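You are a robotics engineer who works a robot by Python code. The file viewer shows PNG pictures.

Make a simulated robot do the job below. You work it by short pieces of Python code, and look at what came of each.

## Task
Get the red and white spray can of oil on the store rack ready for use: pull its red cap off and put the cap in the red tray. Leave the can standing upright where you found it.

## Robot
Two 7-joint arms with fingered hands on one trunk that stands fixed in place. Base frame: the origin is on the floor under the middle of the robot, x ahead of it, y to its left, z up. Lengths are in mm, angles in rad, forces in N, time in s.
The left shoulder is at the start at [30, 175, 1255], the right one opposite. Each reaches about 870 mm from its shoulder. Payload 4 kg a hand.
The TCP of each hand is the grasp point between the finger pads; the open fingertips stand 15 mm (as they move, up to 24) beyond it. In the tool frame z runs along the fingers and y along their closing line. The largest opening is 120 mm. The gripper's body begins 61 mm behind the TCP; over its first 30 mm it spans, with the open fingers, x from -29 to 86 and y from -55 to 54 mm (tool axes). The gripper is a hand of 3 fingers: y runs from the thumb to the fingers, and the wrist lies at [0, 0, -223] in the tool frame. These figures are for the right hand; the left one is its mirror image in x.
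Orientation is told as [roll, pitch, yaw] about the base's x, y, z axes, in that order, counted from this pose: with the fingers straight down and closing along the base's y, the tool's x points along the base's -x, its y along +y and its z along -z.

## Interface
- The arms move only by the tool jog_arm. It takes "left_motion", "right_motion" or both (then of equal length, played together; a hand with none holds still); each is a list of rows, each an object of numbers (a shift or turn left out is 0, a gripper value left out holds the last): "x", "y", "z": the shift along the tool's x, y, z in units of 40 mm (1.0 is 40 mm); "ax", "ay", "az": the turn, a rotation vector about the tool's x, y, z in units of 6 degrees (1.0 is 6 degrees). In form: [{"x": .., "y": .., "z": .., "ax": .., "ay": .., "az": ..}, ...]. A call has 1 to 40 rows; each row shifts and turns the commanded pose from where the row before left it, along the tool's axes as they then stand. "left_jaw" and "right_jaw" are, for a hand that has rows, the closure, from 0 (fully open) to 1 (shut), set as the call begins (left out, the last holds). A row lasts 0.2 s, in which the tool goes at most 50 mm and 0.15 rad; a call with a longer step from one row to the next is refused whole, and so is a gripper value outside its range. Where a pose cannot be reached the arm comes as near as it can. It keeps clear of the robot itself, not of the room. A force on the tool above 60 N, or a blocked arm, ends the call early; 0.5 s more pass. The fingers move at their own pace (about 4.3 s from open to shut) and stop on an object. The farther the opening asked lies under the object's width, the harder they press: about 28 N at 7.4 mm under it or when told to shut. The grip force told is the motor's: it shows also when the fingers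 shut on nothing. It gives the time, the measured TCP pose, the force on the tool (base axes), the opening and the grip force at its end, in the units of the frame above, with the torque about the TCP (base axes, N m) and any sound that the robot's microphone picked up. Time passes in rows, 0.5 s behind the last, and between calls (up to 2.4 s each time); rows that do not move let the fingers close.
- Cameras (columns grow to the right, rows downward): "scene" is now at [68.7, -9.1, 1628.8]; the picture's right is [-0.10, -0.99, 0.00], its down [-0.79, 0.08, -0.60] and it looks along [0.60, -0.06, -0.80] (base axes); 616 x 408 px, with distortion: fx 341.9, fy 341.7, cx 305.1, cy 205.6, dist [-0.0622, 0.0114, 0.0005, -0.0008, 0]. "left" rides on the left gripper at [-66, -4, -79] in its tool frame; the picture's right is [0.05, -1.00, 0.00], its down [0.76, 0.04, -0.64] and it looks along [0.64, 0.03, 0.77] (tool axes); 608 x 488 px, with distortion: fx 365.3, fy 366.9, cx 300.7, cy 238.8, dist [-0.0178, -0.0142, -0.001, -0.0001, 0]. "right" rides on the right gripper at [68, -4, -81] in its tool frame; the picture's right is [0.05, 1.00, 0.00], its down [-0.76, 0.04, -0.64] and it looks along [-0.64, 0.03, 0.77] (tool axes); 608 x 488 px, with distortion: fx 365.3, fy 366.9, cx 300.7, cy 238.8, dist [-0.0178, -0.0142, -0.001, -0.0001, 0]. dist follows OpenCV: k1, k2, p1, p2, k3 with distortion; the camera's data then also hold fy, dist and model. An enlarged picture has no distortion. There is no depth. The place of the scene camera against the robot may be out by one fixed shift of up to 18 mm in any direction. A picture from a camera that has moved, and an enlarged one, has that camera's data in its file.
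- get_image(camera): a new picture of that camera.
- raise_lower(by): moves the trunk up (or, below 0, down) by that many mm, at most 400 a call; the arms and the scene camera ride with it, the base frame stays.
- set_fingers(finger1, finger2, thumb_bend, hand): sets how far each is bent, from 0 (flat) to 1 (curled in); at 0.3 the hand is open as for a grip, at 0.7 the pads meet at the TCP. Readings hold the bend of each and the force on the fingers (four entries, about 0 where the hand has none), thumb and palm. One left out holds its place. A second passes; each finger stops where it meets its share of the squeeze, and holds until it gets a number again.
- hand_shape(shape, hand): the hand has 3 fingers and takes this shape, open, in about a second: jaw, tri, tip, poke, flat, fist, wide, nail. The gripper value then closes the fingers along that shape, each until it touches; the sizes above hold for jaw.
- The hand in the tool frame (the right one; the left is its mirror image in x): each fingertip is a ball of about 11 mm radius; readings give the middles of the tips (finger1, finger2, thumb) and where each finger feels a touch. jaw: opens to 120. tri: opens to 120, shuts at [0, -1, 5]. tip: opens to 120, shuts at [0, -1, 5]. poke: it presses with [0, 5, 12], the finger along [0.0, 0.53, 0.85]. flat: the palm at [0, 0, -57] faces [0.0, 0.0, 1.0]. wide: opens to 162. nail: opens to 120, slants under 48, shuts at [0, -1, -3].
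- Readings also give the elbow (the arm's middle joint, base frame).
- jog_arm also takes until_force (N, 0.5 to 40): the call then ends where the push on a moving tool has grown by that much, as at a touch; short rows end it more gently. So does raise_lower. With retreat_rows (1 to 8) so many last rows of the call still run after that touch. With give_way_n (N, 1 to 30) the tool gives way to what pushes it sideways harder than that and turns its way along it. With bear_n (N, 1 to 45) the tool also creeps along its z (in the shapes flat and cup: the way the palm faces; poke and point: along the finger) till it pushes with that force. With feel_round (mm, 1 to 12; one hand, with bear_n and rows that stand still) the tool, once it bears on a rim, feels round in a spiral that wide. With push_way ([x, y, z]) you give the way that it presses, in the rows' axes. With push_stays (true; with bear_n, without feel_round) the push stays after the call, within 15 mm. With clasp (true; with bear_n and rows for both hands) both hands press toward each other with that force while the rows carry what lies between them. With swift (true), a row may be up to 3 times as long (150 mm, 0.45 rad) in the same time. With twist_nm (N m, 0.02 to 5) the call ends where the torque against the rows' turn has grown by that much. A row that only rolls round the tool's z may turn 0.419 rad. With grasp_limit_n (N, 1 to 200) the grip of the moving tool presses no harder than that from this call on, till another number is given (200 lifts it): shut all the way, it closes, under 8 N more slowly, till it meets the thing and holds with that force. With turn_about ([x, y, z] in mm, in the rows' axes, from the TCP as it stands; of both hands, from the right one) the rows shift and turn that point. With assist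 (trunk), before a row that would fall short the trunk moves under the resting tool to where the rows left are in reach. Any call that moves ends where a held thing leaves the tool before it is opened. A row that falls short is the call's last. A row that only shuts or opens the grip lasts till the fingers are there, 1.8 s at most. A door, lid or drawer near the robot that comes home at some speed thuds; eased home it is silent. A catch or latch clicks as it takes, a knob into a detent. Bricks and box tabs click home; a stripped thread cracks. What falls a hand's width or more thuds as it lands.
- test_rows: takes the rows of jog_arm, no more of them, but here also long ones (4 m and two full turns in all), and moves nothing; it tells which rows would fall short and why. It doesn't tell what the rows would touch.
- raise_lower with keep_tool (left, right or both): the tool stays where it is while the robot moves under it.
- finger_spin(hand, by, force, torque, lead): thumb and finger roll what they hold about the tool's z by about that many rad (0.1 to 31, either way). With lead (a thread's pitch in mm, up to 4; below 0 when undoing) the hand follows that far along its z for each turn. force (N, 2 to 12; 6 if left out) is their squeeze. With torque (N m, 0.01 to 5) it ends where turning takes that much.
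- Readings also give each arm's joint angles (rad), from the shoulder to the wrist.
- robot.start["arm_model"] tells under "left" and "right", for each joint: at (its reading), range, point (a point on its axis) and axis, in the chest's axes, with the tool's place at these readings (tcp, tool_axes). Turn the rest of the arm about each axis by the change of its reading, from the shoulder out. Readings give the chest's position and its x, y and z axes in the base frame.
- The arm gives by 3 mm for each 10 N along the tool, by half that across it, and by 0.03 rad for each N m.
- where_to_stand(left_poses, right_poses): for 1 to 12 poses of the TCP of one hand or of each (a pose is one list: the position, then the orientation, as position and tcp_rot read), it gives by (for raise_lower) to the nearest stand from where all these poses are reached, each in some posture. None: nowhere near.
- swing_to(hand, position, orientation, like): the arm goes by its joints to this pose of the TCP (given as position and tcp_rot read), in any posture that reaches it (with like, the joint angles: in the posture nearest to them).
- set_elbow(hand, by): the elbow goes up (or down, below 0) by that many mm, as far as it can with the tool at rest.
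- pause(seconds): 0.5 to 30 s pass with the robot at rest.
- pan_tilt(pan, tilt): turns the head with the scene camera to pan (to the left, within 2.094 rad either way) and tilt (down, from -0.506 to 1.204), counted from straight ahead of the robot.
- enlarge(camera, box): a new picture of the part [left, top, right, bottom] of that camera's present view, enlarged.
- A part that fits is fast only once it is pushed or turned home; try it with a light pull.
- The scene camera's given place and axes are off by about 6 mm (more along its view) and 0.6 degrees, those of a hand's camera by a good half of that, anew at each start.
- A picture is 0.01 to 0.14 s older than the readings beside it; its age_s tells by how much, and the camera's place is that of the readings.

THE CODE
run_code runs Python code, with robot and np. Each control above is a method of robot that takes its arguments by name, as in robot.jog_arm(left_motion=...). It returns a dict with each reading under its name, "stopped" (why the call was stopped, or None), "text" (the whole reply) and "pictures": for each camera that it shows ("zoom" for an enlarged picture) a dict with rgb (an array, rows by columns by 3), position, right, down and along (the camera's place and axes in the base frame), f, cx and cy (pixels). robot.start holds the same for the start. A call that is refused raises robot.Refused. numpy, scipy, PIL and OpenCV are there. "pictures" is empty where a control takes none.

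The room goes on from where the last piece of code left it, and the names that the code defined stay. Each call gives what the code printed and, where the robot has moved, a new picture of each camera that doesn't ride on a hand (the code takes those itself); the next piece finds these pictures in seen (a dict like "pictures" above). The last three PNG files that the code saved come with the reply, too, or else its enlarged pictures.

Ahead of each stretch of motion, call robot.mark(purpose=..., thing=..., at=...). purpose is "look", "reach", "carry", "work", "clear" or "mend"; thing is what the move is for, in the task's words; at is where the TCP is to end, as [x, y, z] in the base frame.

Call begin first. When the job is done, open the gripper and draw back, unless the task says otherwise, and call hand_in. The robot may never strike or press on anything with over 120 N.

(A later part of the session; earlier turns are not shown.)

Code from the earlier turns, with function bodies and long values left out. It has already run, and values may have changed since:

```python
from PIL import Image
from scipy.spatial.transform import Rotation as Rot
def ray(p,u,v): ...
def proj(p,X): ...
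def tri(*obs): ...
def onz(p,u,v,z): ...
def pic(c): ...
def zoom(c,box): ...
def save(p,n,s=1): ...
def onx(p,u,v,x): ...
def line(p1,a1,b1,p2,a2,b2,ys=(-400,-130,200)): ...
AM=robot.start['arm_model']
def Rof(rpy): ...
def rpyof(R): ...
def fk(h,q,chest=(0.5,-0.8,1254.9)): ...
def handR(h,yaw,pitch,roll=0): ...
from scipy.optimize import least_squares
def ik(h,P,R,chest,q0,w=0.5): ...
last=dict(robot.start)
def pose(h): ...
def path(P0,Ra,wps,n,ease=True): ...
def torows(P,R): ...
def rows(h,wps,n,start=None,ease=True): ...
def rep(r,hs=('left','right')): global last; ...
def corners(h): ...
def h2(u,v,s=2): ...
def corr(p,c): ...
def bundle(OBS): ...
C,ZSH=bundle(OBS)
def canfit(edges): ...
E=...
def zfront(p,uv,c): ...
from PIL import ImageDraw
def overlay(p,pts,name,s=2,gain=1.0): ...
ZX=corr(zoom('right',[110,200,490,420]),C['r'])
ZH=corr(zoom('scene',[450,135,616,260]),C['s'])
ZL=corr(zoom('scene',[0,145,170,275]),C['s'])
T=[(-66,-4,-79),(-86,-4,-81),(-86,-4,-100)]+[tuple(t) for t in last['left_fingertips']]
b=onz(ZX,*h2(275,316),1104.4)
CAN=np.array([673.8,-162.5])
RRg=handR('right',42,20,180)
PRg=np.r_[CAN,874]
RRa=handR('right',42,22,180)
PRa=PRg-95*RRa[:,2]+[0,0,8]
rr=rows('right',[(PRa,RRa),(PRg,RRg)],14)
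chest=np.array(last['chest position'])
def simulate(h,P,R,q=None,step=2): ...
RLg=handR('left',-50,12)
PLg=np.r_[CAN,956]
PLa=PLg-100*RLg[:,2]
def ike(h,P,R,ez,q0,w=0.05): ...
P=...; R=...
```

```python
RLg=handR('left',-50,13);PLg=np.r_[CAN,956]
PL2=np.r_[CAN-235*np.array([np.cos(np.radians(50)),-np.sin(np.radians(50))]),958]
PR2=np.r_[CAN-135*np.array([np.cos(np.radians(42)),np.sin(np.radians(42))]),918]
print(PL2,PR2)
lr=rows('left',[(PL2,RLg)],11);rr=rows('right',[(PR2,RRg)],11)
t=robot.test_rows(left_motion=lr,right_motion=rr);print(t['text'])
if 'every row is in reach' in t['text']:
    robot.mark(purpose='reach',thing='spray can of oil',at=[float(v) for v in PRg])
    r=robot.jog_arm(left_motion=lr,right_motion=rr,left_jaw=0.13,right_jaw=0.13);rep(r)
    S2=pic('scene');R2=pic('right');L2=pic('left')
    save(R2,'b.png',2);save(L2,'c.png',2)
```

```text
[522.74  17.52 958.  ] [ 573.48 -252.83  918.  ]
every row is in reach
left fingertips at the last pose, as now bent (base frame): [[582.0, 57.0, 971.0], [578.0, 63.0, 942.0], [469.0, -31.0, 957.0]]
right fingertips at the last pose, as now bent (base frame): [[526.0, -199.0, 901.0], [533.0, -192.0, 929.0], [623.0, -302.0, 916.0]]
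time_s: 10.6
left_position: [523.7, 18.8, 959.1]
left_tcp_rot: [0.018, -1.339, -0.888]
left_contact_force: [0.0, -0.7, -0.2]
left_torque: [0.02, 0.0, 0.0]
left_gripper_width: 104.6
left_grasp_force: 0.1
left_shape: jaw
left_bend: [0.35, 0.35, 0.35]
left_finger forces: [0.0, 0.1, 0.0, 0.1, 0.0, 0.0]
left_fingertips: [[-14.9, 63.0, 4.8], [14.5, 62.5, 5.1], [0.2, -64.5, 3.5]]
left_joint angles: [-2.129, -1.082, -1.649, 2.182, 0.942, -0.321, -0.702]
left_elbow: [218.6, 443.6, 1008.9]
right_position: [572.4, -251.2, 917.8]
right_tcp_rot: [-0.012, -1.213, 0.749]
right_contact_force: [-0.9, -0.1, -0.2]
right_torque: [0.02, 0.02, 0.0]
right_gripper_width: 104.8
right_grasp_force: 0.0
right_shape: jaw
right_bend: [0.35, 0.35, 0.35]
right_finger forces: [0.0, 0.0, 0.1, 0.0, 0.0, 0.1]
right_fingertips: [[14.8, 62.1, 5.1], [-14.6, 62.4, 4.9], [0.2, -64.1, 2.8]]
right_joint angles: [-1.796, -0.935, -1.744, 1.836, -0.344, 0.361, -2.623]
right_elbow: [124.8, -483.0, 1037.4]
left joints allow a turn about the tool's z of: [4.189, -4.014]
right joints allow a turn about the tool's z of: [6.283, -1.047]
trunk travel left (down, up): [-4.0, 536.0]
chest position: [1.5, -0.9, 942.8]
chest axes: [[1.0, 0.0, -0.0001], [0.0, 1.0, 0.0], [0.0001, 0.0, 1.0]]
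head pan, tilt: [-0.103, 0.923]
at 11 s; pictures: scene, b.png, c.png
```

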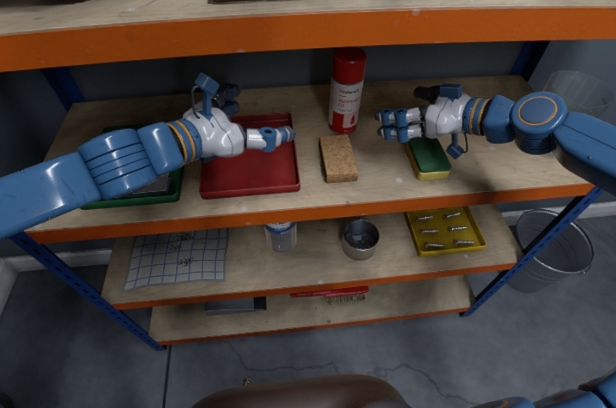

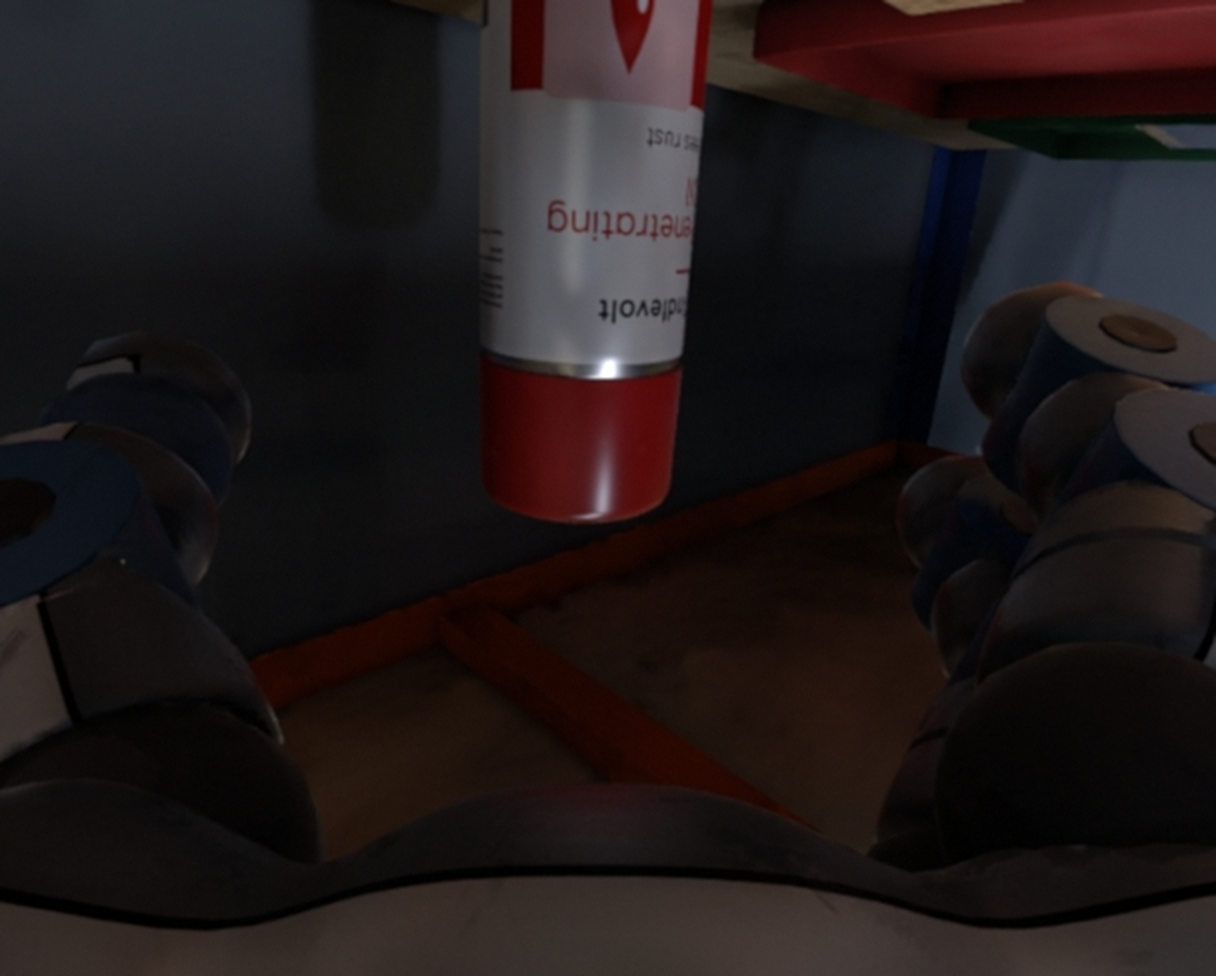

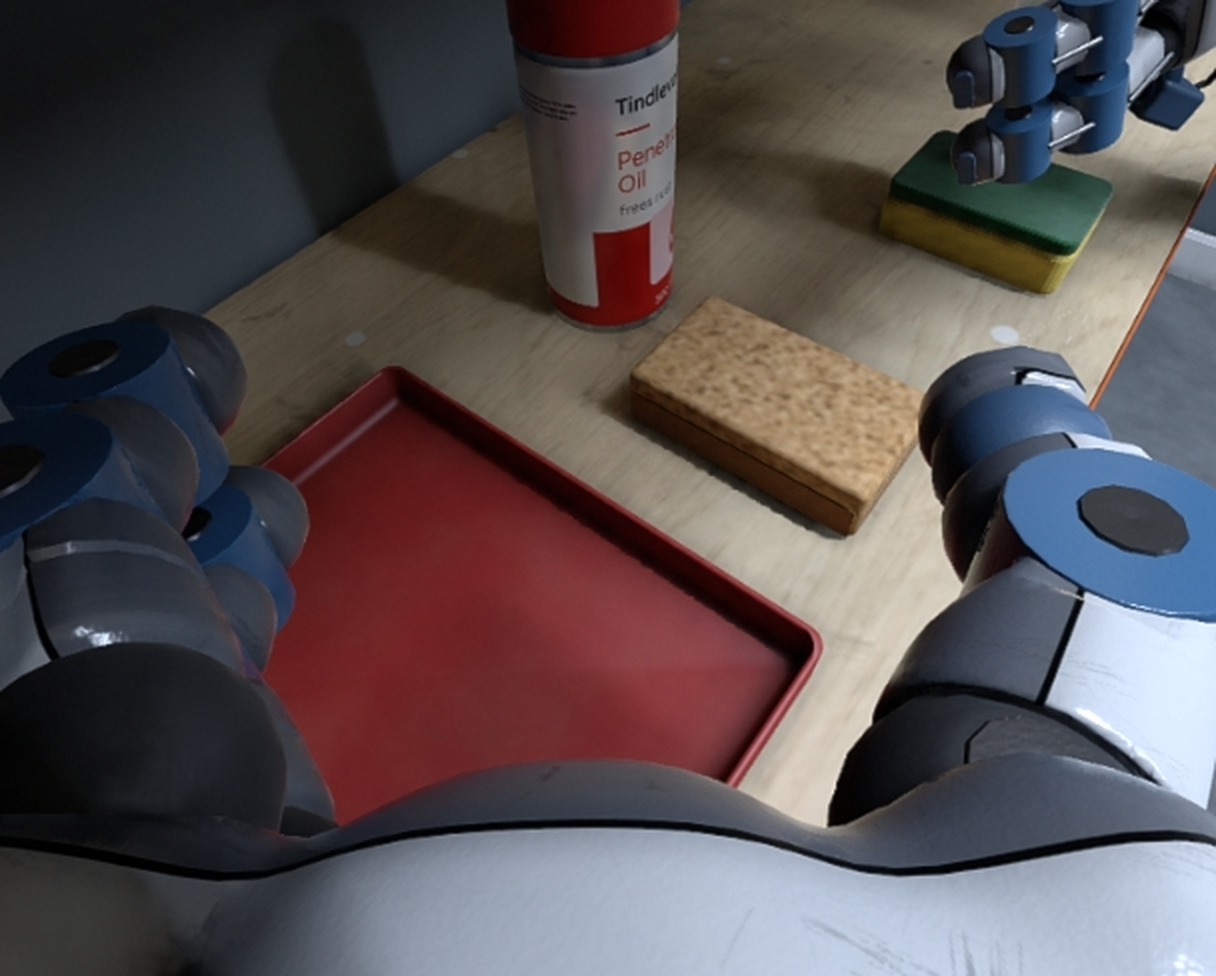

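```python
chest=np.array(last['chest position'])
r2=corr(R2,C['r']);l2=corr(L2,C['l'])
E2=[(r2,h2(481,100)),(r2,h2(703,100)),(r2,h2(481,350)),(r2,h2(684,350)),(l2,h2(514,50)),(l2,h2(678,50)),(l2,h2(545,270)),(l2,h2(674,270))]
print(canfit(E2),canfit(E+E2))
c=canfit(E2)[0]
print([zfront(r2,h2(*uv),c) for uv in((582,378),(577,523))],[zfront(l2,h2(*uv),c) for uv in((597,57),(610,332))])
print(robot.test_rows(left_motion=rows('left',[(PLg,RLg),(PLg+[0,0,50],RLg)],14))['text'])
print(robot.test_rows(right_motion=rows('right',[(PRg,RRg)],8))['text'])
for h,Pg,Rg in(('left',PLg,RLg),('right',PRg,RRg)):
  for ez in(800,850,900,950,1000,1050,1100,1150):
    q,e=ike(h,Pg,Rg,ez,np.array(last[h+'_joint angles']))
    pts=fk(h,q,chest)[2];print(h,ez,q,round(e,1),'elbow',pts[3].round(),'wrist',pts[5].round())
```

```text
(array([ 673.1 , -161.78,   31.72]), array([ 0.26,  0.03,  0.42,  0.82, -0.36, -0.8 , -0.3 , -0.08])) (array([ 673.31, -162.29,   31.98]), array([ 0.19,  0.52,  0.21,  0.28,  0.37, -0.4 ,  0.93, -0.13, -0.54,  0.25, -0.38,  1.05, -0.39, -1.18, -0.33, -0.46]))
[np.float64(927.7846507910056), np.float64(972.0705023780301)] [np.float64(924.7253901442408), np.float64(799.8757925182631)]
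left hand would fall short: row 2, 3, 4, 5, 6, 7, 8, 9, 10, 12, 13, 14 (row 2: joint 1 at its end (1 is at the shoulder); short by 7.0 mm and 0.0 rad; another posture of the arm reaches the last pose; with assist the robot looks for a place from which the rows are in reach)
left fingertips at the last pose, as now bent (base frame): [[726.0, -129.0, 1019.0], [722.0, -124.0, 989.0], [625.0, -207.0, 1004.0]]
every row is in reach
right fingertips at the last pose, as now bent (base frame): [[633.0, -116.0, 858.0], [641.0, -110.0, 887.0], [720.0, -208.0, 873.0]]
left 800 [-2.25 -1.47 -1.65  1.99  0.9  -0.35 -1.01] 179.9 elbow [268. 405. 892.] wrist [439. 154. 948.]
left 850 [-2.25 -1.47 -1.65  1.99  0.9  -0.35 -1.01] 179.9 elbow [268. 405. 892.] wrist [439. 154. 948.]
left 900 [-2.25 -1.47 -1.65  1.99  0.9  -0.35 -1.01] 179.9 elbow [268. 405. 892.] wrist [439. 154. 948.]
left 950 [-2.25 -1.47 -1.65  1.99  0.9  -0.35 -1.01] 179.9 elbow [268. 405. 892.] wrist [439. 154. 948.]
left 1000 [-2.25 -1.47 -1.65  1.99  0.91 -0.35 -1.01] 179.9 elbow [268. 405. 892.] wrist [439. 154. 948.]
left 1050 [-2.25 -1.47 -1.65  1.99  0.91 -0.35 -1.01] 179.9 elbow [268. 405. 892.] wrist [439. 154. 948.]
left 1100 [-2.25 -1.47 -1.65  1.99  0.91 -0.35 -1.01] 179.9 elbow [268. 405. 892.] wrist [439. 154. 948.]
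left 1150 [-2.25 -1.47 -1.65  1.99  0.91 -0.35 -1.01] 179.9 elbow [268. 405. 892.] wrist [439. 154. 948.]
right 800 [-2.15 -1.47 -1.54  1.57 -1.45  0.6  -1.89] 0.3 elbow [ 243. -429.  889.] wrist [ 518. -303.  950.]
right 850 [-2.15 -1.47 -1.54  1.57 -1.45  0.6  -1.89] 0.1 elbow [ 243. -429.  889.] wrist [ 518. -303.  950.]
right 900 [-2.15 -1.43 -1.58  1.57 -1.4   0.56 -1.9 ] 0.0 elbow [ 242. -432.  900.] wrist [ 518. -302.  950.]
right 950 [-2.17 -1.26 -1.77  1.57 -1.12  0.38 -2.03] 0.0 elbow [ 240. -437.  950.] wrist [ 518. -303.  950.]
right 1000 [-2.23 -1.09 -1.97  1.57 -0.57  0.24 -2.43] 0.0 elbow [ 241. -430. 1000.] wrist [ 518. -303.  950.]
right 1050 [-2.25 -1.04 -2.05  1.57 -0.27  0.22 -2.68] 0.7 elbow [ 242. -425. 1016.] wrist [ 518. -303.  950.]
right 1100 [-2.25 -1.03 -2.06  1.58 -0.24  0.21 -2.7 ] 1.6 elbow [ 241. -425. 1018.] wrist [ 517. -303.  950.]
right 1150 [-2.25 -1.03 -2.06  1.58 -0.21  0.21 -2.73] 2.5 elbow [ 240. -425. 1020.] wrist [ 516. -303.  951.]
at 11 s; pictures: scene
```

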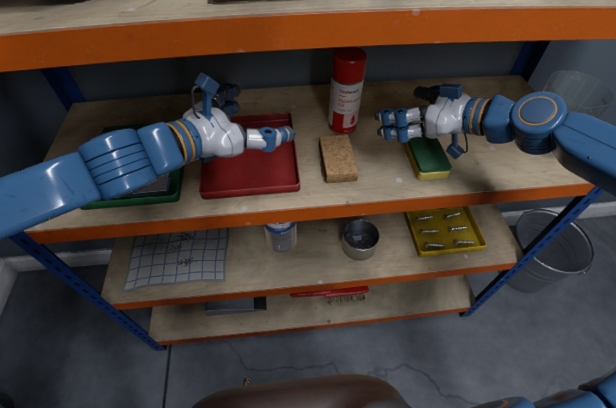

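```python
def nullwalk(h,q,sgn,n=400,ds=0.05):
    P,R,_=fk(h,q,chest);rg=np.array(AM[h]['range']);out=[q.copy()];prev=None
    def err(q):
        p,Rr,_=fk(h,q,chest);return np.r_[p-P,300*Rot.from_matrix(Rr@R.T).as_rotvec()]
    def jac(q): 
        e=err(q);return np.stack([(err(q+1e-5*np.eye(7)[i])-e)/1e-5 for i in range(7)],1)
    for i in range(n):
        v=np.linalg.svd(jac(q))[2][-1]
        if prev is None:
            if (fk(h,q+1e-3*v,chest)[2][3,2]-fk(h,q,chest)[2][3,2])*sgn<0: v=-v
        elif v@prev<0: v=-v
        prev=v;q=q+ds*v
        q=q-np.linalg.pinv(jac(q))@err(q)
        if (q<rg[:,0]).any() or (q>rg[:,1]).any(): break
        out.append(q.copy())
    return out
qL=np.array(last['left_joint angles'])
W=nullwalk('left',qL,1)
for q in W[::6]+[W[-1]]:
    pts=fk('left',q,chest)[2];print(q,'elbow',pts[3].round(),'p5',pts[4].round())
P,R=pose('left')
qB,e=ike('left',P,R,1000,np.array([1.0,1.1,1.5,2.18,0.94,-0.32,-0.7]));print(qB,e)
for s_ in np.linspace(0,1,11):
    p,Rr,pts=fk('left',qL+(qB-qL)*s_,chest);print(p.round(),Rr[:,2],'elbow',pts[3].round(),'wrist',pts[5].round())
```

```text
[-2.13 -1.08 -1.65  2.18  0.94 -0.32 -0.7 ] elbow [ 218.  444. 1008.] p5 [ 293.  371. 1014.]
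[-2.14 -1.   -1.71  2.18  0.78 -0.25 -0.49] elbow [ 213.  440. 1034.] p5 [ 289.  368. 1033.]
[-2.15 -0.94 -1.75  2.18  0.59 -0.21 -0.27] elbow [ 210.  435. 1052.] p5 [ 287.  365. 1046.]
[-2.16 -0.89 -1.78  2.18  0.4  -0.19 -0.05] elbow [ 207.  431. 1066.] p5 [ 285.  362. 1055.]
[-2.17 -0.85 -1.82  2.18  0.2  -0.17  0.17] elbow [ 205.  427. 1077.] p5 [ 284.  359. 1063.]
[-2.19 -0.82 -1.84  2.18 -0.   -0.17  0.39] elbow [ 204.  422. 1087.] p5 [ 283.  356. 1070.]
[-2.2  -0.79 -1.88  2.18 -0.2  -0.17  0.61] elbow [ 202.  418. 1096.] p5 [ 281.  352. 1077.]
[-2.22 -0.75 -1.91  2.18 -0.4  -0.19  0.83] elbow [ 200.  412. 1107.] p5 [ 280.  348. 1085.]
[-2.24 -0.71 -1.96  2.18 -0.59 -0.21  1.05] elbow [ 198.  405. 1119.] p5 [ 279.  343. 1093.]
[-2.25 -0.7  -1.97  2.18 -0.62 -0.21  1.08] elbow [ 198.  403. 1121.] p5 [ 278.  342. 1095.]
[ 1.02  1.11  1.51  2.18  0.98 -0.35 -0.75] 4.566425668814426e-06
[524.  18. 959.] [ 0.63 -0.74 -0.23] elbow [ 218.  444. 1008.] wrist [ 385.  184. 1010.]
[ 529.  129. 1079.] [ 0.83 -0.55 -0.1 ] elbow [ 125.  468. 1073.] wrist [ 345.  252. 1102.]
[ 498.  170. 1167.] [ 0.92 -0.4  -0.03] elbow [  49.  444. 1140.] wrist [ 294.  259. 1174.]
[ 478.  145. 1202.] [ 0.95 -0.32 -0.04] elbow [  10.  388. 1200.] wrist [ 267.  216. 1212.]
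[ 486.   88. 1175.] [ 0.95 -0.29 -0.14] elbow [  19.  322. 1243.] wrist [ 275.  153. 1207.]
[ 506.   33. 1093.] [ 0.9  -0.3  -0.32] elbow [  67.  270. 1262.] wrist [ 305.  100. 1164.]
[513.  -7. 988.] [ 0.79 -0.34 -0.5 ] elbow [ 136.  250. 1252.] wrist [ 337.   69. 1101.]
[502. -36. 902.] [ 0.65 -0.43 -0.63] elbow [ 205.  266. 1214.] wrist [ 358.   60. 1042.]
[487. -56. 866.] [ 0.53 -0.57 -0.63] elbow [ 250.  314. 1154.] wrist [ 370.   72. 1005.]
[494. -49. 891.] [ 0.51 -0.71 -0.48] elbow [ 256.  381. 1080.] wrist [380. 109. 998.]
[524.  19. 959.] [ 0.63 -0.74 -0.23] elbow [ 219.  445. 1000.] wrist [ 384.  184. 1010.]
at 11 s; pictures: none, as the robot has not moved
```

```python
CAN=np.array([673.3,-162.3]);PLg=np.r_[CAN,956];PRg=np.r_[CAN,872]
uL=np.array([np.cos(np.radians(50)),-np.sin(np.radians(50)),0])
for back in(280,310,340,380,420):
    Pb=PLg-back*uL+[0,0,10]
    P,R=path(*pose('left'),[(Pb,RLg)],8)
    q=qL.copy()
    for p,r_ in zip(P,R): q,e=ik('left',p,r_,chest,q,w=2)
    W=nullwalk('left',q,1,n=200)
    ez=[fk('left',w,chest)[2][3,2] for w in W];i=int(np.argmax(ez))
    print(back,Pb.round(),q,'top',W[i],fk('left',W[i],chest)[2][3].round())
    t=robot.test_rows(left_motion=rows('left',[(Pb,RLg)],6)+rows('left',[(PLg-180*uL,RLg)],10,start=(Pb,RLg)))
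    print('   ',t['text'].split('\n')[0])
```

```text
280 [493.  52. 966.] [-1.96 -0.99 -1.59  2.28  1.   -0.23 -0.71] top [-2.25 -0.4  -2.17  2.28 -1.23 -0.46  1.81] [ 147.  367. 1191.]
    left hand would fall short: row 15, 16 (row 15: joint 1 at its end (1 is at the shoulder); short by 7.0 mm and 0.0 rad; another posture of the arm reaches the last pose; with assist the robot looks for a place from which the rows are in reach)
310 [474.  75. 966.] [-1.83 -0.92 -1.56  2.33  1.04 -0.13 -0.72] top [-2.22 -0.28 -2.26  2.33 -1.35 -0.6   1.94] [ 122.  351. 1212.]
    left hand would fall short: row 15, 16 (row 15: joint 1 at its end (1 is at the shoulder); short by 5.0 mm and 0.0 rad; another posture of the arm reaches the last pose; with assist the robot looks for a place from which the rows are in reach)
340 [455.  98. 966.] [-1.69 -0.84 -1.53  2.38  1.05 -0.01 -0.72] top [-2.22 -0.18 -2.38  2.37 -1.44 -0.72  2.02] [ 102.  334. 1229.]
    left hand would fall short: row 16 (row 16: joint 1 at its end (1 is at the shoulder); short by 9.0 mm and 0.0 rad; another posture of the arm reaches the last pose; with assist the robot looks for a place from which the rows are in reach)
380 [429. 129. 966.] [-1.49 -0.73 -1.48  2.42  1.02  0.17 -0.68] top [-2.23 -0.07 -2.54  2.42  1.58  0.87 -1.05] [  80.  315. 1242.]
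    left hand would fall short: row 16 (row 16: joint 1 at its end (1 is at the shoulder); short by 12.0 mm and 0.0 rad; another posture of the arm reaches the last pose; with assist the robot looks for a place from which the rows are in reach)
420 [403. 159. 966.] [-1.26 -0.65 -1.41  2.45  0.94  0.34 -0.62] top [ 2.11 -0.29  1.5   2.44  1.56  1.32 -1.03] [ 110.  225. 1264.]
    left hand would fall short: row 16 (row 16: joint 1 at its end (1 is at the shoulder); short by 12.0 mm and 0.0 rad; another posture of the arm reaches the last pose; with assist the robot looks for a place from which the rows are in reach)
at 11 s; pictures: scene
```

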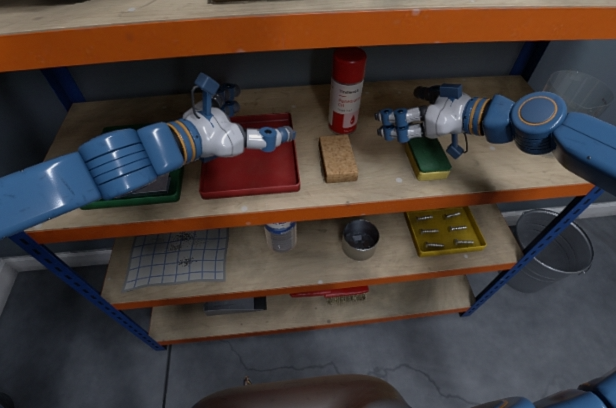

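```python
def spheres(h,q):
    P,R,pts=fk(h,q,chest);s=1 if h=='right' else -1
    T=[((15,63,5),12),((-15,63,5),12),((0,-64,3),12),((15,55,-30),17),((-15,55,-30),17),((0,-55,-30),17),((0,28,-85),32),((0,-28,-85),32),((s*78,-4,-93),18),((-s*38,0,-90),18),((0,0,-135),38),((0,0,-180),52),((0,0,-223),52)]
    S=[(P+R@np.array(t),r_) for t,r_ in T]
    for a in(.25,.5,.75,1): S.append((pts[5]+(pts[4]-pts[5])*a,50))
    S.append((pts[3],60))
    return S
def clear(h,q):
    best=1e9
    for c,r_ in spheres(h,q):
        for x0,x1,z0,z1 in((449,460,1104,1146),(449,850,1138,1170),(449,850,750,822),(449,850,1450,1500)):
            d=np.hypot(max(x0-c[0],0,c[0]-x1),max(z0-c[2],0,c[2]-z1))-r_;best=min(best,d)
    return best
for PO,RO in(((380,175,965),handR('left',-50,25)),((350,200,979),handR('left',-52,22)),((400,160,950),handR('left',-45,35)),((390,170,940),handR('left',-40,45))):
    P,R=path(*pose('left'),[(PO,RO)],8);q=qL.copy();cl=[]
    for p,r_ in zip(P,R): q,e=ik('left',p,r_,chest,q,w=2);cl.append(clear('left',q))
    print('out',PO,q,np.round(cl))
    for Pe,Re,ez in((np.array(PO,float),RO,1100),(PLg-350*uL,RLg,1100),(PLg-280*uL,RLg,1080),(PLg-235*uL,RLg,1050),(PLg-150*uL,RLg,1020)):
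        qe,e=ike('left',Pe,Re,ez,np.array([1.0,1.1,1.5,2.18,0.94,-0.1,-0.7]))
        Q=[q+(qe-q)*s_ for s_ in np.linspace(0,1,21)]
        Pp=np.array([fk('left',x,chest)[0] for x in Q])
        print('   to',Pe.round(),qe,round(e,1),'min clear',round(min(clear('left',x) for x in Q)),'tcp min',Pp.min(0).round(),'max',Pp.max(0).round())
```

```text
out (380, 175, 965) [-0.88 -0.42 -1.1   2.43  0.77  0.51 -0.33] [32. 28. 26. 28. 37. 52. 67. 81. 91.]
   to [380. 175. 965.] [ 1.97  0.78  1.98  2.43 -0.24  0.39  0.64] 0.0 min clear 27 tcp min [334.  96. 804.] max [380. 175. 965.]
   to [448. 106. 956.] [ 1.49  0.73  1.54  2.4   1.58  0.13 -1.24] 0.0 min clear -10 tcp min [380.  60. 836.] max [448. 175. 968.]
   to [493.  52. 956.] [ 1.16  0.82  1.41  2.29 -0.09 -0.13  0.44] 0.0 min clear -12 tcp min [380.  24. 813.] max [493. 176. 965.]
   to [522.  18. 956.] [ 0.99  0.94  1.39  2.19  0.54 -0.21 -0.22] 0.0 min clear -12 tcp min [380. -19. 819.] max [522. 175. 965.]
   to [577. -47. 956.] [ 0.72  1.1   1.32  1.97  0.76 -0.31 -0.49] 0.0 min clear -5 tcp min [380. -85. 837.] max [577. 175. 967.]
out (350, 200, 979) [-0.71 -0.52 -1.03  2.42  0.65  0.65 -0.28] [ 32.  27.  24.  31.  47.  68.  89.  99. 105.]
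   to [350. 200. 979.] [2.17 0.81 2.06 2.42 0.04 0.53 0.31] 0.0 min clear 47 tcp min [316. 115. 815.] max [352. 200. 979.]
   to [448. 106. 956.] [ 1.49  0.73  1.54  2.4   1.58  0.13 -1.24] 0.0 min clear 1 tcp min [350.  67. 847.] max [448. 200. 982.]
   to [493.  52. 956.] [ 1.16  0.82  1.41  2.29 -0.09 -0.13  0.44] 0.0 min clear -12 tcp min [350.  30. 818.] max [493. 200. 979.]
   to [522.  18. 956.] [ 0.99  0.94  1.39  2.19  0.54 -0.21 -0.22] 0.0 min clear -10 tcp min [350. -12. 828.] max [522. 200. 979.]
   to [577. -47. 956.] [ 0.72  1.1   1.32  1.97  0.76 -0.31 -0.49] 0.0 min clear -2 tcp min [350. -77. 849.] max [577. 200. 980.]
out (400, 160, 950) [-0.84 -0.27 -0.96  2.41  0.68  0.38 -0.08] [32. 28. 26. 25. 30. 38. 48. 58. 65.]
   to [400. 160. 950.] [ 1.76  0.77  1.97  2.41 -0.92  0.48  1.44] 0.0 min clear 19 tcp min [335.  82. 799.] max [400. 160. 950.]
   to [448. 106. 956.] [ 1.49  0.73  1.54  2.4   1.58  0.13 -1.24] 0.0 min clear -12 tcp min [400.  54. 829.] max [448. 160. 956.]
   to [493.  52. 956.] [ 1.16  0.82  1.41  2.29 -0.09 -0.13  0.44] 0.0 min clear -12 tcp min [400.  19. 812.] max [493. 160. 956.]
   to [522.  18. 956.] [ 0.99  0.94  1.39  2.19  0.54 -0.21 -0.22] 0.0 min clear -12 tcp min [400. -24. 816.] max [522. 160. 956.]
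   to [577. -47. 956.] [ 0.72  1.1   1.32  1.97  0.76 -0.31 -0.49] 0.0 min clear -2 tcp min [400. -89. 832.] max [577. 160. 956.]
out (390, 170, 940) [-0.57 -0.24 -0.64  2.4   0.26  0.38  0.46] [32. 28. 26. 25. 30. 38. 48. 57. 64.]
   to [390. 170. 940.] [ 1.71  0.78  2.04  2.4  -1.08  0.72  1.72] 0.0 min clear 30 tcp min [325.  94. 803.] max [390. 170. 940.]
   to [448. 106. 956.] [ 1.49  0.73  1.54  2.4   1.58  0.13 -1.24] 0.0 min clear -12 tcp min [390.  53. 836.] max [448. 170. 956.]
   to [493.  52. 956.] [ 1.16  0.82  1.41  2.29 -0.09 -0.13  0.44] 0.0 min clear -12 tcp min [390.  20. 821.] max [493. 170. 956.]
   to [522.  18. 956.] [ 0.99  0.94  1.39  2.19  0.54 -0.21 -0.22] 0.0 min clear -12 tcp min [390. -21. 829.] max [522. 170. 956.]
   to [577. -47. 956.] [ 0.72  1.1   1.32  1.97  0.76 -0.31 -0.49] 0.0 min clear 7 tcp min [390. -85. 848.] max [577. 170. 956.]
at 11 s; pictures: none, as the robot has not moved
```

```python
PO=np.array([385,170,950.]);RO=handR('left',-45,35)
lr=rows('left',[(np.array([450,100,952.]),handR('left',-48,20)),(PO,RO)],9)
t=robot.test_rows(left_motion=lr);print(t['text'])
if 'every row is in reach' in t['text']:
    robot.mark(purpose='mend',thing='left arm posture to reach the red cap',at=[385,170,950])
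    r=robot.jog_arm(left_motion=lr);rep(r)
chest=np.array(last['chest position'])
q=np.array(last['left_joint angles'])
def ikq1(h,P,R,q1,q0):
    rg=np.array(AM[h]['range'])
    def f(x):
        p,Rr,pts=fk(h,x,chest)
        return np.r_[p-P,300*Rot.from_matrix(Rr@R.T).as_rotvec(),50*(x[0]-q1),0.05*(x-q0)]
    s=least_squares(f,q0,bounds=(rg[:,0],rg[:,1]));return s.x,np.linalg.norm(s.fun[:6])
for Pe,Re in(((420,130,950),handR('left',-48,25)),(PLg-350*uL,RLg),(PLg-320*uL,RLg),(PLg-280*uL,RLg),(PLg-235*uL,RLg)):
  for q1 in(0,0.4,0.8):
    qe,e=ikq1('left',np.array(Pe,float),Re,q1,np.array([q1,.4,q1,2.3,1.3,.5,-.8]))
    Q=[q+(qe-q)*s_ for s_ in np.linspace(0,1,21)]
    Pp=np.array([fk('left',x,chest)[0] for x in Q])
    print(np.round(Pe),qe,round(e,1),'clear',round(min(clear('left',x) for x in Q)),Pp.min(0).round(),Pp.max(0).round(),fk('left',qe,chest)[2][3].round())
```

```text
every row is in reach
left fingertips at the last pose, as now bent (base frame): [[437.0, 205.0, 957.0], [425.0, 217.0, 933.0], [340.0, 122.0, 946.0]]
time_s: 12.9
left_position: [384.5, 168.7, 947.7]
left_tcp_rot: [0.001, -0.962, -0.788]
left_contact_force: [0.3, 0.5, 0.5]
left_torque: [0.01, 0.0, 0.01]
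left_gripper_width: 104.6
left_grasp_force: 0.1
left_shape: jaw
left_bend: [0.35, 0.35, 0.35]
left_finger forces: [0.1, 0.1, 0.0, 0.0, 0.1, 0.0]
left_fingertips: [[-14.9, 63.0, 4.8], [14.5, 62.5, 5.1], [0.2, -64.5, 3.5]]
left_joint angles: [-0.665, -0.288, -0.834, 2.438, 0.712, 0.421, -0.138]
left_elbow: [-8.8, 349.5, 1228.5]
right_position: [572.1, -251.1, 918.0]
right_tcp_rot: [-0.011, -1.215, 0.748]
right_contact_force: [-0.2, 0.0, 0.1]
right_torque: [-0.03, 0.0, -0.02]
right_gripper_width: 104.8
right_grasp_force: 0.0
right_shape: jaw
right_bend: [0.35, 0.35, 0.35]
right_finger forces: [0.0, 0.0, 0.0, 0.0, 0.0, 0.0]
right_fingertips: [[14.8, 62.1, 5.1], [-14.6, 62.4, 4.9], [0.2, -64.1, 2.8]]
right_joint angles: [-1.794, -0.935, -1.744, 1.838, -0.344, 0.36, -2.623]
right_elbow: [124.8, -483.0, 1037.4]
left joints allow a turn about the tool's z of: [4.712, -3.316]
trunk travel left (down, up): [-4.0, 536.0]
chest position: [1.6, -0.9, 943.0]
chest axes: [[1.0, 0.0002, -0.0002], [-0.0002, 1.0, 0.0], [0.0002, 0.0, 1.0]]
head pan, tilt: [-0.103, 0.923]
[420 130 950] [ 0.   -0.02 -0.25  2.43  1.44  0.67 -0.83] 0.0 clear 62 [386. 130. 949.] [420. 168. 952.] [  58.  297. 1253.]
[420 130 950] [ 0.4  -0.02  0.15  2.42  1.45  0.68 -0.84] 0.0 clear 62 [386. 130. 949.] [420. 168. 954.] [  59.  294. 1254.]
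[420 130 950] [ 0.8  -0.03  0.54  2.42  1.45  0.69 -0.84] 0.0 clear 62 [386. 130. 948.] [420. 168. 956.] [  60.  291. 1256.]
[448. 106. 956.] [ 0.    0.14 -0.26  2.4   1.72  0.91 -1.12] 0.0 clear 54 [386. 104. 949.] [448. 168. 956.] [ 113.  294. 1245.]
[448. 106. 956.] [ 0.4   0.14  0.16  2.4   1.71  0.85 -1.14] 0.0 clear 54 [386. 104. 949.] [448. 168. 956.] [ 109.  310. 1239.]
[448. 106. 956.] [ 0.8   0.17  0.59  2.4   1.69  0.78 -1.15] 0.0 clear 54 [386. 102. 939.] [448. 168. 956.] [ 104.  329. 1231.]
[468.  83. 956.] [ 0.    0.2  -0.18  2.36  1.81  0.86 -1.15] 0.0 clear 42 [386.  83. 949.] [468. 168. 956.] [ 131.  290. 1241.]
[468.  83. 956.] [ 0.4   0.2   0.26  2.36  1.8   0.78 -1.18] 0.0 clear 42 [386.  82. 949.] [468. 168. 956.] [ 127.  312. 1232.]
[468.  83. 956.] [ 0.8   0.25  0.7   2.35  1.79  0.68 -1.21] 0.0 clear 42 [386.  80. 935.] [468. 168. 956.] [ 123.  340. 1219.]
[493.  52. 956.] [ 0.    0.27 -0.07  2.29  1.91  0.79 -1.19] 0.0 clear 30 [386.  52. 949.] [493. 168. 960.] [ 156.  283. 1234.]
[493.  52. 956.] [ 0.4   0.29  0.38  2.29  1.91  0.68 -1.25] 0.0 clear 33 [386.  52. 949.] [493. 168. 957.] [ 154.  315. 1221.]
[493.  52. 956.] [ 0.8   0.38  0.84  2.29  1.93  0.52 -1.35] 0.0 clear 33 [386.  49. 925.] [493. 168. 956.] [ 153.  358. 1195.]
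[522.  18. 956.] [-0.    0.36  0.04  2.19  2.01  0.71 -1.23] 0.0 clear 19 [386.  18. 949.] [522. 168. 965.] [ 183.  275. 1224.]
[522.  18. 956.] [ 0.4   0.41  0.5   2.19  2.03  0.56 -1.35] 0.0 clear 31 [386.  18. 946.] [522. 168. 960.] [ 186.  318. 1203.]
[522.  18. 956.] [ 0.8   0.59  1.02  2.19  2.23  0.32 -1.7 ] 0.0 clear 35 [386.  11. 907.] [522. 168. 956.] [ 193.  381. 1151.]
at 13 s; pictures: scene
```

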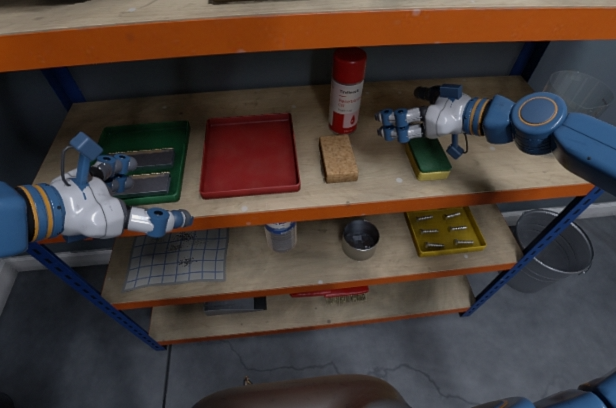

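```python
for Pe,Re in((PLg-350*uL,RLg),(PLg-320*uL,RLg),(PLg-280*uL,RLg),(PLg-235*uL,RLg),((490,90,955),handR('left',-40,18)),((500,60,955),handR('left',-45,18)),((480,50,955),handR('left',-55,18))):
  for q1 in(0.4,0.8,1.0):
    qe,e=ikq1('left',np.array(Pe,float),Re,q1,np.array([q1,.4,q1,2.3,-1.0,-.5,1.5]))
    Q=[q+(qe-q)*s_ for s_ in np.linspace(0,1,21)]
    Pp=np.array([fk('left',x,chest)[0] for x in Q])
    print(np.round(Pe),qe,round(e,1),'clear',round(min(clear('left',x) for x in Q)),Pp.min(0).round(),Pp.max(0).round(),fk('left',qe,chest)[2][3].round())
```

```text
[448. 106. 956.] [ 0.4   0.14  0.16  2.4  -1.44 -0.85  2.01] 0.0 clear 36 [386. 106. 923.] [490. 256. 957.] [ 109.  310. 1239.]
[448. 106. 956.] [ 0.8   0.17  0.59  2.4  -1.45 -0.78  1.99] 0.0 clear 45 [386. 106. 923.] [487. 249. 956.] [ 104.  329. 1231.]
[448. 106. 956.] [ 1.    0.2   0.81  2.4  -1.46 -0.73  1.99] 0.0 clear 52 [386. 106. 920.] [485. 244. 956.] [ 101.  342. 1224.]
[468.  83. 956.] [ 0.4   0.2   0.26  2.35 -1.35 -0.78  1.97] 0.0 clear 34 [386.  83. 924.] [501. 240. 956.] [ 127.  312. 1232.]
[468.  83. 956.] [ 0.8   0.25  0.7   2.35 -1.36 -0.68  1.93] 0.0 clear 42 [386.  83. 920.] [495. 229. 956.] [ 123.  340. 1219.]
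[468.  83. 956.] [ 1.    0.31  0.93  2.35 -1.36 -0.59  1.9 ] 0.0 clear 42 [386.  83. 905.] [489. 220. 956.] [ 121.  362. 1206.]
[493.  52. 956.] [ 0.4   0.29  0.38  2.29 -1.23 -0.68  1.9 ] 0.0 clear 33 [386.  52. 925.] [516. 220. 956.] [ 154.  315. 1221.]
[493.  52. 956.] [ 0.8   0.38  0.84  2.29 -1.21 -0.52  1.79] 0.0 clear 33 [386.  52. 902.] [504. 203. 956.] [ 153.  358. 1195.]
[493.  52. 956.] [ 1.    0.51  1.11  2.29 -1.14 -0.37  1.65] 0.0 clear 17 [386.  52. 865.] [494. 187. 956.] [ 154.  395. 1163.]
[522.  18. 956.] [ 0.4   0.41  0.5   2.19 -1.11 -0.56  1.79] 0.0 clear 35 [386.  18. 925.] [533. 200. 956.] [ 186.  318. 1203.]
[522.  18. 956.] [ 0.8   0.59  1.02  2.19 -0.92 -0.32  1.45] 0.0 clear 16 [386.  18. 868.] [522. 177. 956.] [ 193.  381. 1151.]
[522.  18. 956.] [ 1.    0.97  1.41  2.19  0.63 -0.23 -0.33] 0.0 clear -12 [386. -22. 816.] [522. 168. 956.] [ 211.  438. 1042.]
[490  90 955] [ 0.4   0.17  0.35  2.36 -1.06 -0.57  1.85] 0.0 clear 29 [386.  90. 926.] [499. 221. 955.] [ 119.  307. 1237.]
[490  90 955] [ 0.8   0.23  0.79  2.36 -1.01 -0.49  1.75] 0.0 clear 29 [386.  90. 917.] [495. 210. 955.] [ 118.  333. 1224.]
[490  90 955] [ 1.    0.29  1.03  2.36 -0.94 -0.42  1.64] 0.0 clear 29 [386.  90. 898.] [491. 200. 955.] [ 118.  356. 1211.]
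[500  60 955] [ 0.4   0.25  0.42  2.29 -1.14 -0.54  1.89] 0.0 clear 28 [386.  60. 927.] [511. 211. 955.] [ 141.  311. 1228.]
[500  60 955] [ 0.8   0.34  0.88  2.29 -1.06 -0.4   1.73] 0.0 clear 28 [386.  60. 905.] [503. 196. 955.] [ 143.  350. 1205.]
[500  60 955] [ 1.    0.46  1.15  2.29 -0.85 -0.27  1.46] 0.0 clear 28 [386.  60. 871.] [500. 179. 955.] [ 146.  385. 1176.]
[480  50 955] [ 0.4   0.25  0.38  2.25 -1.5  -0.63  2.13] 0.0 clear 27 [386.  50. 929.] [512. 223. 955.] [ 143.  313. 1227.]
[480  50 955] [ 0.8   0.34  0.84  2.25 -1.54 -0.48  2.12] 0.0 clear 29 [386.  50. 917.] [502. 209. 955.] [ 143.  351. 1205.]
[480  50 955] [ 1.    0.45  1.1   2.25 -1.6  -0.33  2.12] 0.0 clear 29 [386.  50. 883.] [490. 195. 955.] [ 144.  384. 1178.]
at 13 s; pictures: none, as the robot has not moved
```

```python
Pe=PLg-280*uL
qe,e=ikq1('left',Pe,RLg,0.6,np.array([.6,.4,.6,2.3,-1.0,-.5,1.5]))
Q=[q+(qe-q)*s_ for s_ in np.linspace(0,1,21)]
print(qe,e,min(clear('left',x) for x in Q),np.array([fk('left',x,chest)[0] for x in Q]).min(0))
W=nullwalk('left',qe,-1,n=110)
for w in W[::10]: print(w,fk('left',w,chest)[2][3].round())
robot.mark(purpose='reach',thing='red cap',at=[float(v) for v in Pe])
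r=robot.swing_to(hand='left',position=[float(v) for v in Pe],orientation=[float(v) for v in rpyof(RLg)],like=[float(v) for v in qe]);rep(r)
```

```text
[ 0.6   0.32  0.6   2.29 -1.23 -0.61  1.86] 1.6822732123059435e-05 33.39722393101068 [385.98  52.19 921.45]
[ 0.6   0.32  0.6   2.29 -1.23 -0.61  1.86] [ 153.  334. 1211.]
[ 0.89  0.43  0.95  2.29 -1.19 -0.47  1.75] [ 153.  372. 1184.]
[ 1.07  0.59  1.21  2.29 -1.05 -0.28  1.51] [ 156.  413. 1142.]
[ 1.13  0.71  1.32  2.29 -0.76 -0.18  1.16] [ 159.  434. 1111.]
[ 1.15  0.77  1.38  2.29 -0.42 -0.14  0.8 ] [ 161.  444. 1093.]
[ 1.16  0.82  1.41  2.29 -0.08 -0.13  0.44] [ 163.  450. 1080.]
[ 1.17  0.86  1.44  2.29  0.26 -0.13  0.08] [ 164.  455. 1067.]
[ 1.18  0.92  1.47  2.29  0.59 -0.16 -0.29] [ 167.  460. 1051.]
[ 1.18  1.    1.53  2.29  0.92 -0.22 -0.65] [ 171.  467. 1025.]
[ 1.18  1.19  1.63  2.29  1.16 -0.4  -0.98] [181. 472. 968.]
[ 1.14  1.48  1.78  2.29  1.23 -0.69 -1.2 ] [201. 456. 881.]
[ 1.05  1.78  1.95  2.29  1.21 -1.   -1.35] [223. 408. 800.]
time_s: 15.7
left_position: [493.7, 51.8, 956.9]
left_tcp_rot: [-0.013, -1.345, -0.861]
left_contact_force: [0.4, -0.5, 0.1]
left_torque: [0.0, 0.02, 0.05]
left_gripper_width: 104.6
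left_grasp_force: 0.1
left_shape: jaw
left_bend: [0.35, 0.35, 0.35]
left_finger forces: [0.0, 0.0, 0.1, 0.1, 0.1, 0.1]
left_fingertips: [[-14.9, 63.0, 4.8], [14.5, 62.5, 5.1], [0.2, -64.5, 3.5]]
left_joint angles: [0.581, 0.321, 0.588, 2.279, -1.232, -0.614, 1.868]
left_elbow: [153.5, 331.0, 1211.4]
right_position: [572.4, -251.2, 917.9]
right_tcp_rot: [-0.01, -1.215, 0.746]
right_contact_force: [0.3, 0.3, -0.7]
right_torque: [0.02, 0.0, 0.0]
right_gripper_width: 104.8
right_grasp_force: 0.0
right_shape: jaw
right_bend: [0.35, 0.35, 0.35]
right_finger forces: [0.0, 0.0, 0.1, 0.1, 0.1, 0.1]
right_fingertips: [[14.8, 62.1, 5.1], [-14.6, 62.4, 4.9], [0.2, -64.1, 2.8]]
right_joint angles: [-1.794, -0.934, -1.742, 1.838, -0.344, 0.361, -2.621]
right_elbow: [124.8, -483.0, 1037.4]
trunk travel left (down, up): [-4.0, 536.0]
chest position: [1.8, -0.9, 942.3]
chest axes: [[1.0, 0.0001, -0.0004], [-0.0001, 1.0, 0.0], [0.0004, 0.0, 1.0]]
head pan, tilt: [-0.103, 0.923]
at 16 s; pictures: scene
```

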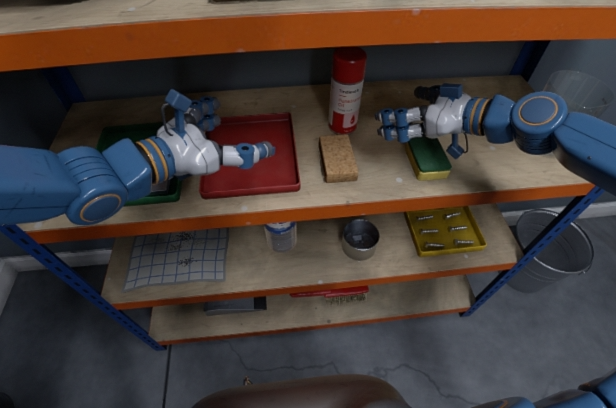

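```python
robot.mark(purpose='reach',thing='red cap',at=[float(v) for v in PLg])
r=robot.set_elbow(hand='left',by=-260);rep(r)
chest=np.array(last['chest position'])
P,R=path(*pose('left'),[(PLg,RLg),(PLg+[0,0,50],handR('left',-50,6))],12)
q=np.array(last['left_joint angles'])
for p,r_ in zip(P,R):
    q,e=ik('left',p,r_,chest,q,w=2);print(p.round(),q,fk('left',q,chest)[2][3].round(),round(clear('left',q)))
for ez in(950,1000,1050,1100):
    for p,r_ in((PLg-110*uL,RLg),(PLg,RLg),(PLg+[0,0,50],handR('left',-50,6))):
        x,e=ike('left',p,r_,ez,q);print(ez,round(clear('left',x)),end='; ')
    print()
```

```text
time_s: 18.1
left_position: [493.4, 52.0, 956.4]
left_tcp_rot: [-0.006, -1.344, -0.869]
left_contact_force: [-0.2, 0.3, 0.3]
left_torque: [0.01, 0.03, -0.01]
left_gripper_width: 104.6
left_grasp_force: 0.0
left_shape: jaw
left_bend: [0.35, 0.35, 0.35]
left_finger forces: [0.1, 0.1, 0.0, 0.0, 0.1, 0.1]
left_fingertips: [[-14.9, 63.0, 4.8], [14.5, 62.5, 5.1], [0.2, -64.5, 3.5]]
left_joint angles: [1.155, 0.833, 1.419, 2.281, 0.044, -0.127, 0.307]
left_elbow: [164.3, 450.4, 1078.0]
left hand out of reach, approached as far as the arm can: row 1
right_position: [572.3, -251.1, 917.9]
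right_tcp_rot: [-0.011, -1.215, 0.748]
right_contact_force: [0.0, -0.7, -0.2]
right_torque: [-0.01, 0.01, 0.0]
right_gripper_width: 104.8
right_grasp_force: 0.0
right_shape: jaw
right_bend: [0.35, 0.35, 0.35]
right_finger forces: [0.0, 0.0, 0.0, 0.0, 0.0, 0.0]
right_fingertips: [[14.8, 62.1, 5.1], [-14.6, 62.4, 4.9], [0.2, -64.1, 2.8]]
right_joint angles: [-1.794, -0.934, -1.742, 1.838, -0.344, 0.361, -2.621]
right_elbow: [124.8, -483.0, 1037.4]
trunk travel left (down, up): [-4.0, 536.0]
chest position: [0.7, 0.7, 942.0]
chest axes: [[1.0, 0.0, -0.0003], [0.0, 1.0, 0.0], [0.0003, 0.0, 1.0]]
head pan, tilt: [-0.103, 0.923]
[493.  52. 956.] [ 1.15  0.83  1.42  2.28  0.04 -0.13  0.31] [ 164.  452. 1075.] 33
[514.  28. 956.] [ 1.01  0.84  1.34  2.22  0.06 -0.17  0.31] [ 194.  434. 1078.] 33
[540.  -3. 956.] [ 0.85  0.86  1.24  2.12  0.09 -0.2   0.31] [ 228.  408. 1080.] 41
[569. -38. 956.] [ 0.67  0.89  1.15  2.    0.12 -0.21  0.3 ] [ 260.  377. 1080.] 44
[597. -72. 956.] [ 0.52  0.93  1.06  1.86  0.15 -0.2   0.29] [ 287.  342. 1078.] 29
[ 624. -103.  956.] [ 0.38  0.98  0.98  1.72  0.17 -0.18  0.29] [ 308.  307. 1075.] 18
[ 646. -130.  956.] [ 0.27  1.02  0.91  1.59  0.19 -0.15  0.28] [ 322.  276. 1072.] 11
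[ 662. -148.  956.] [ 0.19  1.05  0.86  1.48  0.21 -0.12  0.29] [ 331.  252. 1069.] 8
[ 671. -159.  956.] [ 0.14  1.07  0.84  1.42  0.22 -0.1   0.29] [ 335.  238. 1067.] 6
[ 673. -162.  956.] [ 0.13  1.08  0.84  1.4   0.22 -0.1   0.29] [ 336.  234. 1065.] 6
[ 673. -162.  969.] [ 0.17  1.11  0.91  1.41  0.18 -0.12  0.27] [ 338.  242. 1056.] 11
[ 673. -162.  990.] [ 0.18  1.11  0.95  1.41  0.17 -0.12  0.27] [ 337.  245. 1056.] 8
[ 673. -162. 1006.] [ 0.19  1.1   0.98  1.4   0.16 -0.13  0.27] [ 337.  246. 1057.] 3
950 46; 950 67; 950 27; 
1000 46; 1000 48; 1000 27; 
1050 35; 1050 14; 1050 8; 
1100 21; 1100 -10; 1100 -20;
at 18 s; pictures: scene
```

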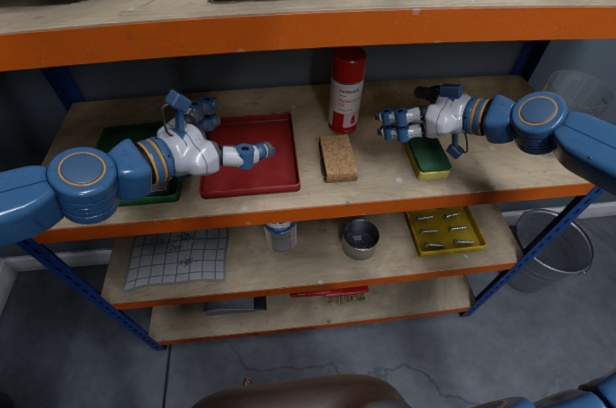

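```python
r=robot.set_elbow(hand='left',by=-130);rep(r)
```

```text
time_s: 20.0
left_position: [494.2, 52.0, 954.7]
left_tcp_rot: [-0.006, -1.342, -0.866]
left_contact_force: [0.6, -0.1, 0.4]
left_torque: [-0.01, 0.04, 0.03]
left_gripper_width: 104.6
left_grasp_force: 0.1
left_shape: jaw
left_bend: [0.35, 0.35, 0.35]
left_finger forces: [0.1, 0.0, 0.0, 0.1, 0.0, 0.0]
left_fingertips: [[-14.9, 63.0, 4.8], [14.5, 62.5, 5.1], [0.2, -64.5, 3.5]]
left_joint angles: [1.173, 1.237, 1.648, 2.283, 1.183, -0.442, -1.028]
left_elbow: [187.0, 473.1, 955.0]
right_position: [572.1, -251.3, 917.9]
right_tcp_rot: [-0.011, -1.213, 0.748]
right_contact_force: [-0.6, -0.1, 0.9]
right_torque: [0.01, 0.02, 0.02]
right_gripper_width: 104.8
right_grasp_force: 0.1
right_shape: jaw
right_bend: [0.35, 0.35, 0.35]
right_finger forces: [0.0, 0.0, 0.0, 0.0, 0.1, 0.1]
right_fingertips: [[14.8, 62.1, 5.1], [-14.6, 62.4, 4.9], [0.2, -64.1, 2.8]]
right_joint angles: [-1.794, -0.935, -1.744, 1.838, -0.344, 0.36, -2.623]
right_elbow: [124.8, -483.0, 1037.4]
trunk travel left (down, up): [-4.0, 536.0]
chest position: [-0.6, -0.1, 942.9]
chest axes: [[1.0, 0.0, -0.0002], [0.0, 1.0, 0.0001], [0.0002, -0.0001, 1.0]]
head pan, tilt: [-0.103, 0.923]
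at 20 s; pictures: scene
```

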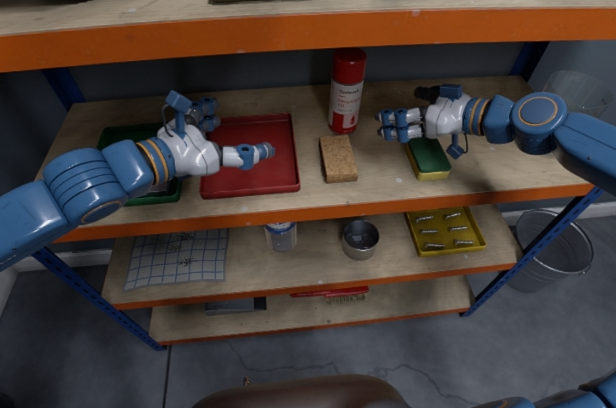

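```python
RRg=handR('right',40,20,180);uR=np.array([np.cos(np.radians(40)),np.sin(np.radians(40)),0])
PRg=np.r_[CAN,874]
PLa=PLg-85*uL
lr=rows('left',[(PLa,RLg)],10,start=(PLg-280*uL,RLg));rr=rows('right',[(PRg-42*uR+[0,0,22],RRg),(PRg,RRg)],10)
t=robot.test_rows(left_motion=lr,right_motion=rr);print(t['text'])
if 'every row is in reach' in t['text']:
    robot.mark(purpose='reach',thing='spray can of oil',at=[float(v) for v in PRg])
    r=robot.jog_arm(left_motion=lr,right_motion=rr);rep(r)
    R3=pic('right');L3=pic('left')
    save(zoom('scene',[230,20,470,180]),'a.png',2);save(R3,'b.png',2);save(L3,'c.png',2)
```

```text
every row is in reach
left fingertips at the last pose, as now bent (base frame): [[672.0, -63.0, 969.0], [668.0, -58.0, 940.0], [572.0, -141.0, 955.0]]
right fingertips at the last pose, as now bent (base frame): [[634.0, -115.0, 858.0], [642.0, -108.0, 887.0], [718.0, -209.0, 873.0]]
time_s: 23.1
left_position: [618.4, -96.9, 954.8]
left_tcp_rot: [-0.006, -1.344, -0.866]
left_contact_force: [0.5, -0.3, 0.2]
left_torque: [0.01, -0.05, -0.01]
left_gripper_width: 104.6
left_grasp_force: 0.1
left_shape: jaw
left_bend: [0.35, 0.35, 0.35]
left_finger forces: [0.1, 0.0, 0.0, 0.1, 0.0, 0.0]
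left_fingertips: [[-14.9, 63.0, 4.8], [14.5, 62.5, 5.1], [0.2, -64.5, 3.5]]
left_joint angles: [0.567, 1.4, 1.482, 1.752, 0.993, -0.52, -0.972]
left_elbow: [327.3, 329.9, 942.0]
right_position: [675.7, -161.3, 875.3]
right_tcp_rot: [-0.009, -1.226, 0.705]
right_contact_force: [0.4, -0.3, 0.2]
right_torque: [-0.02, -0.01, 0.01]
right_gripper_width: 104.8
right_grasp_force: 0.1
right_shape: jaw
right_bend: [0.35, 0.35, 0.35]
right_finger forces: [0.0, 0.1, 0.0, 0.0, 0.0, 0.1]
right_fingertips: [[14.8, 62.1, 5.1], [-14.6, 62.4, 4.9], [0.2, -64.1, 2.8]]
right_joint angles: [-2.25, -1.038, -2.039, 1.595, -0.415, 0.166, -2.52]
right_elbow: [239.6, -426.7, 1016.2]
left joints allow a turn about the tool's z of: [6.283, -4.538]
right joints allow a turn about the tool's z of: [5.76, -1.047]
trunk travel left (down, up): [-4.0, 536.0]
chest position: [0.5, -0.2, 942.1]
chest axes: [[1.0, 0.0, -0.0004], [0.0, 1.0, 0.0], [0.0004, 0.0, 1.0]]
head pan, tilt: [-0.103, 0.923]
at 23 s; pictures: scene, a.png, b.png, c.png
```

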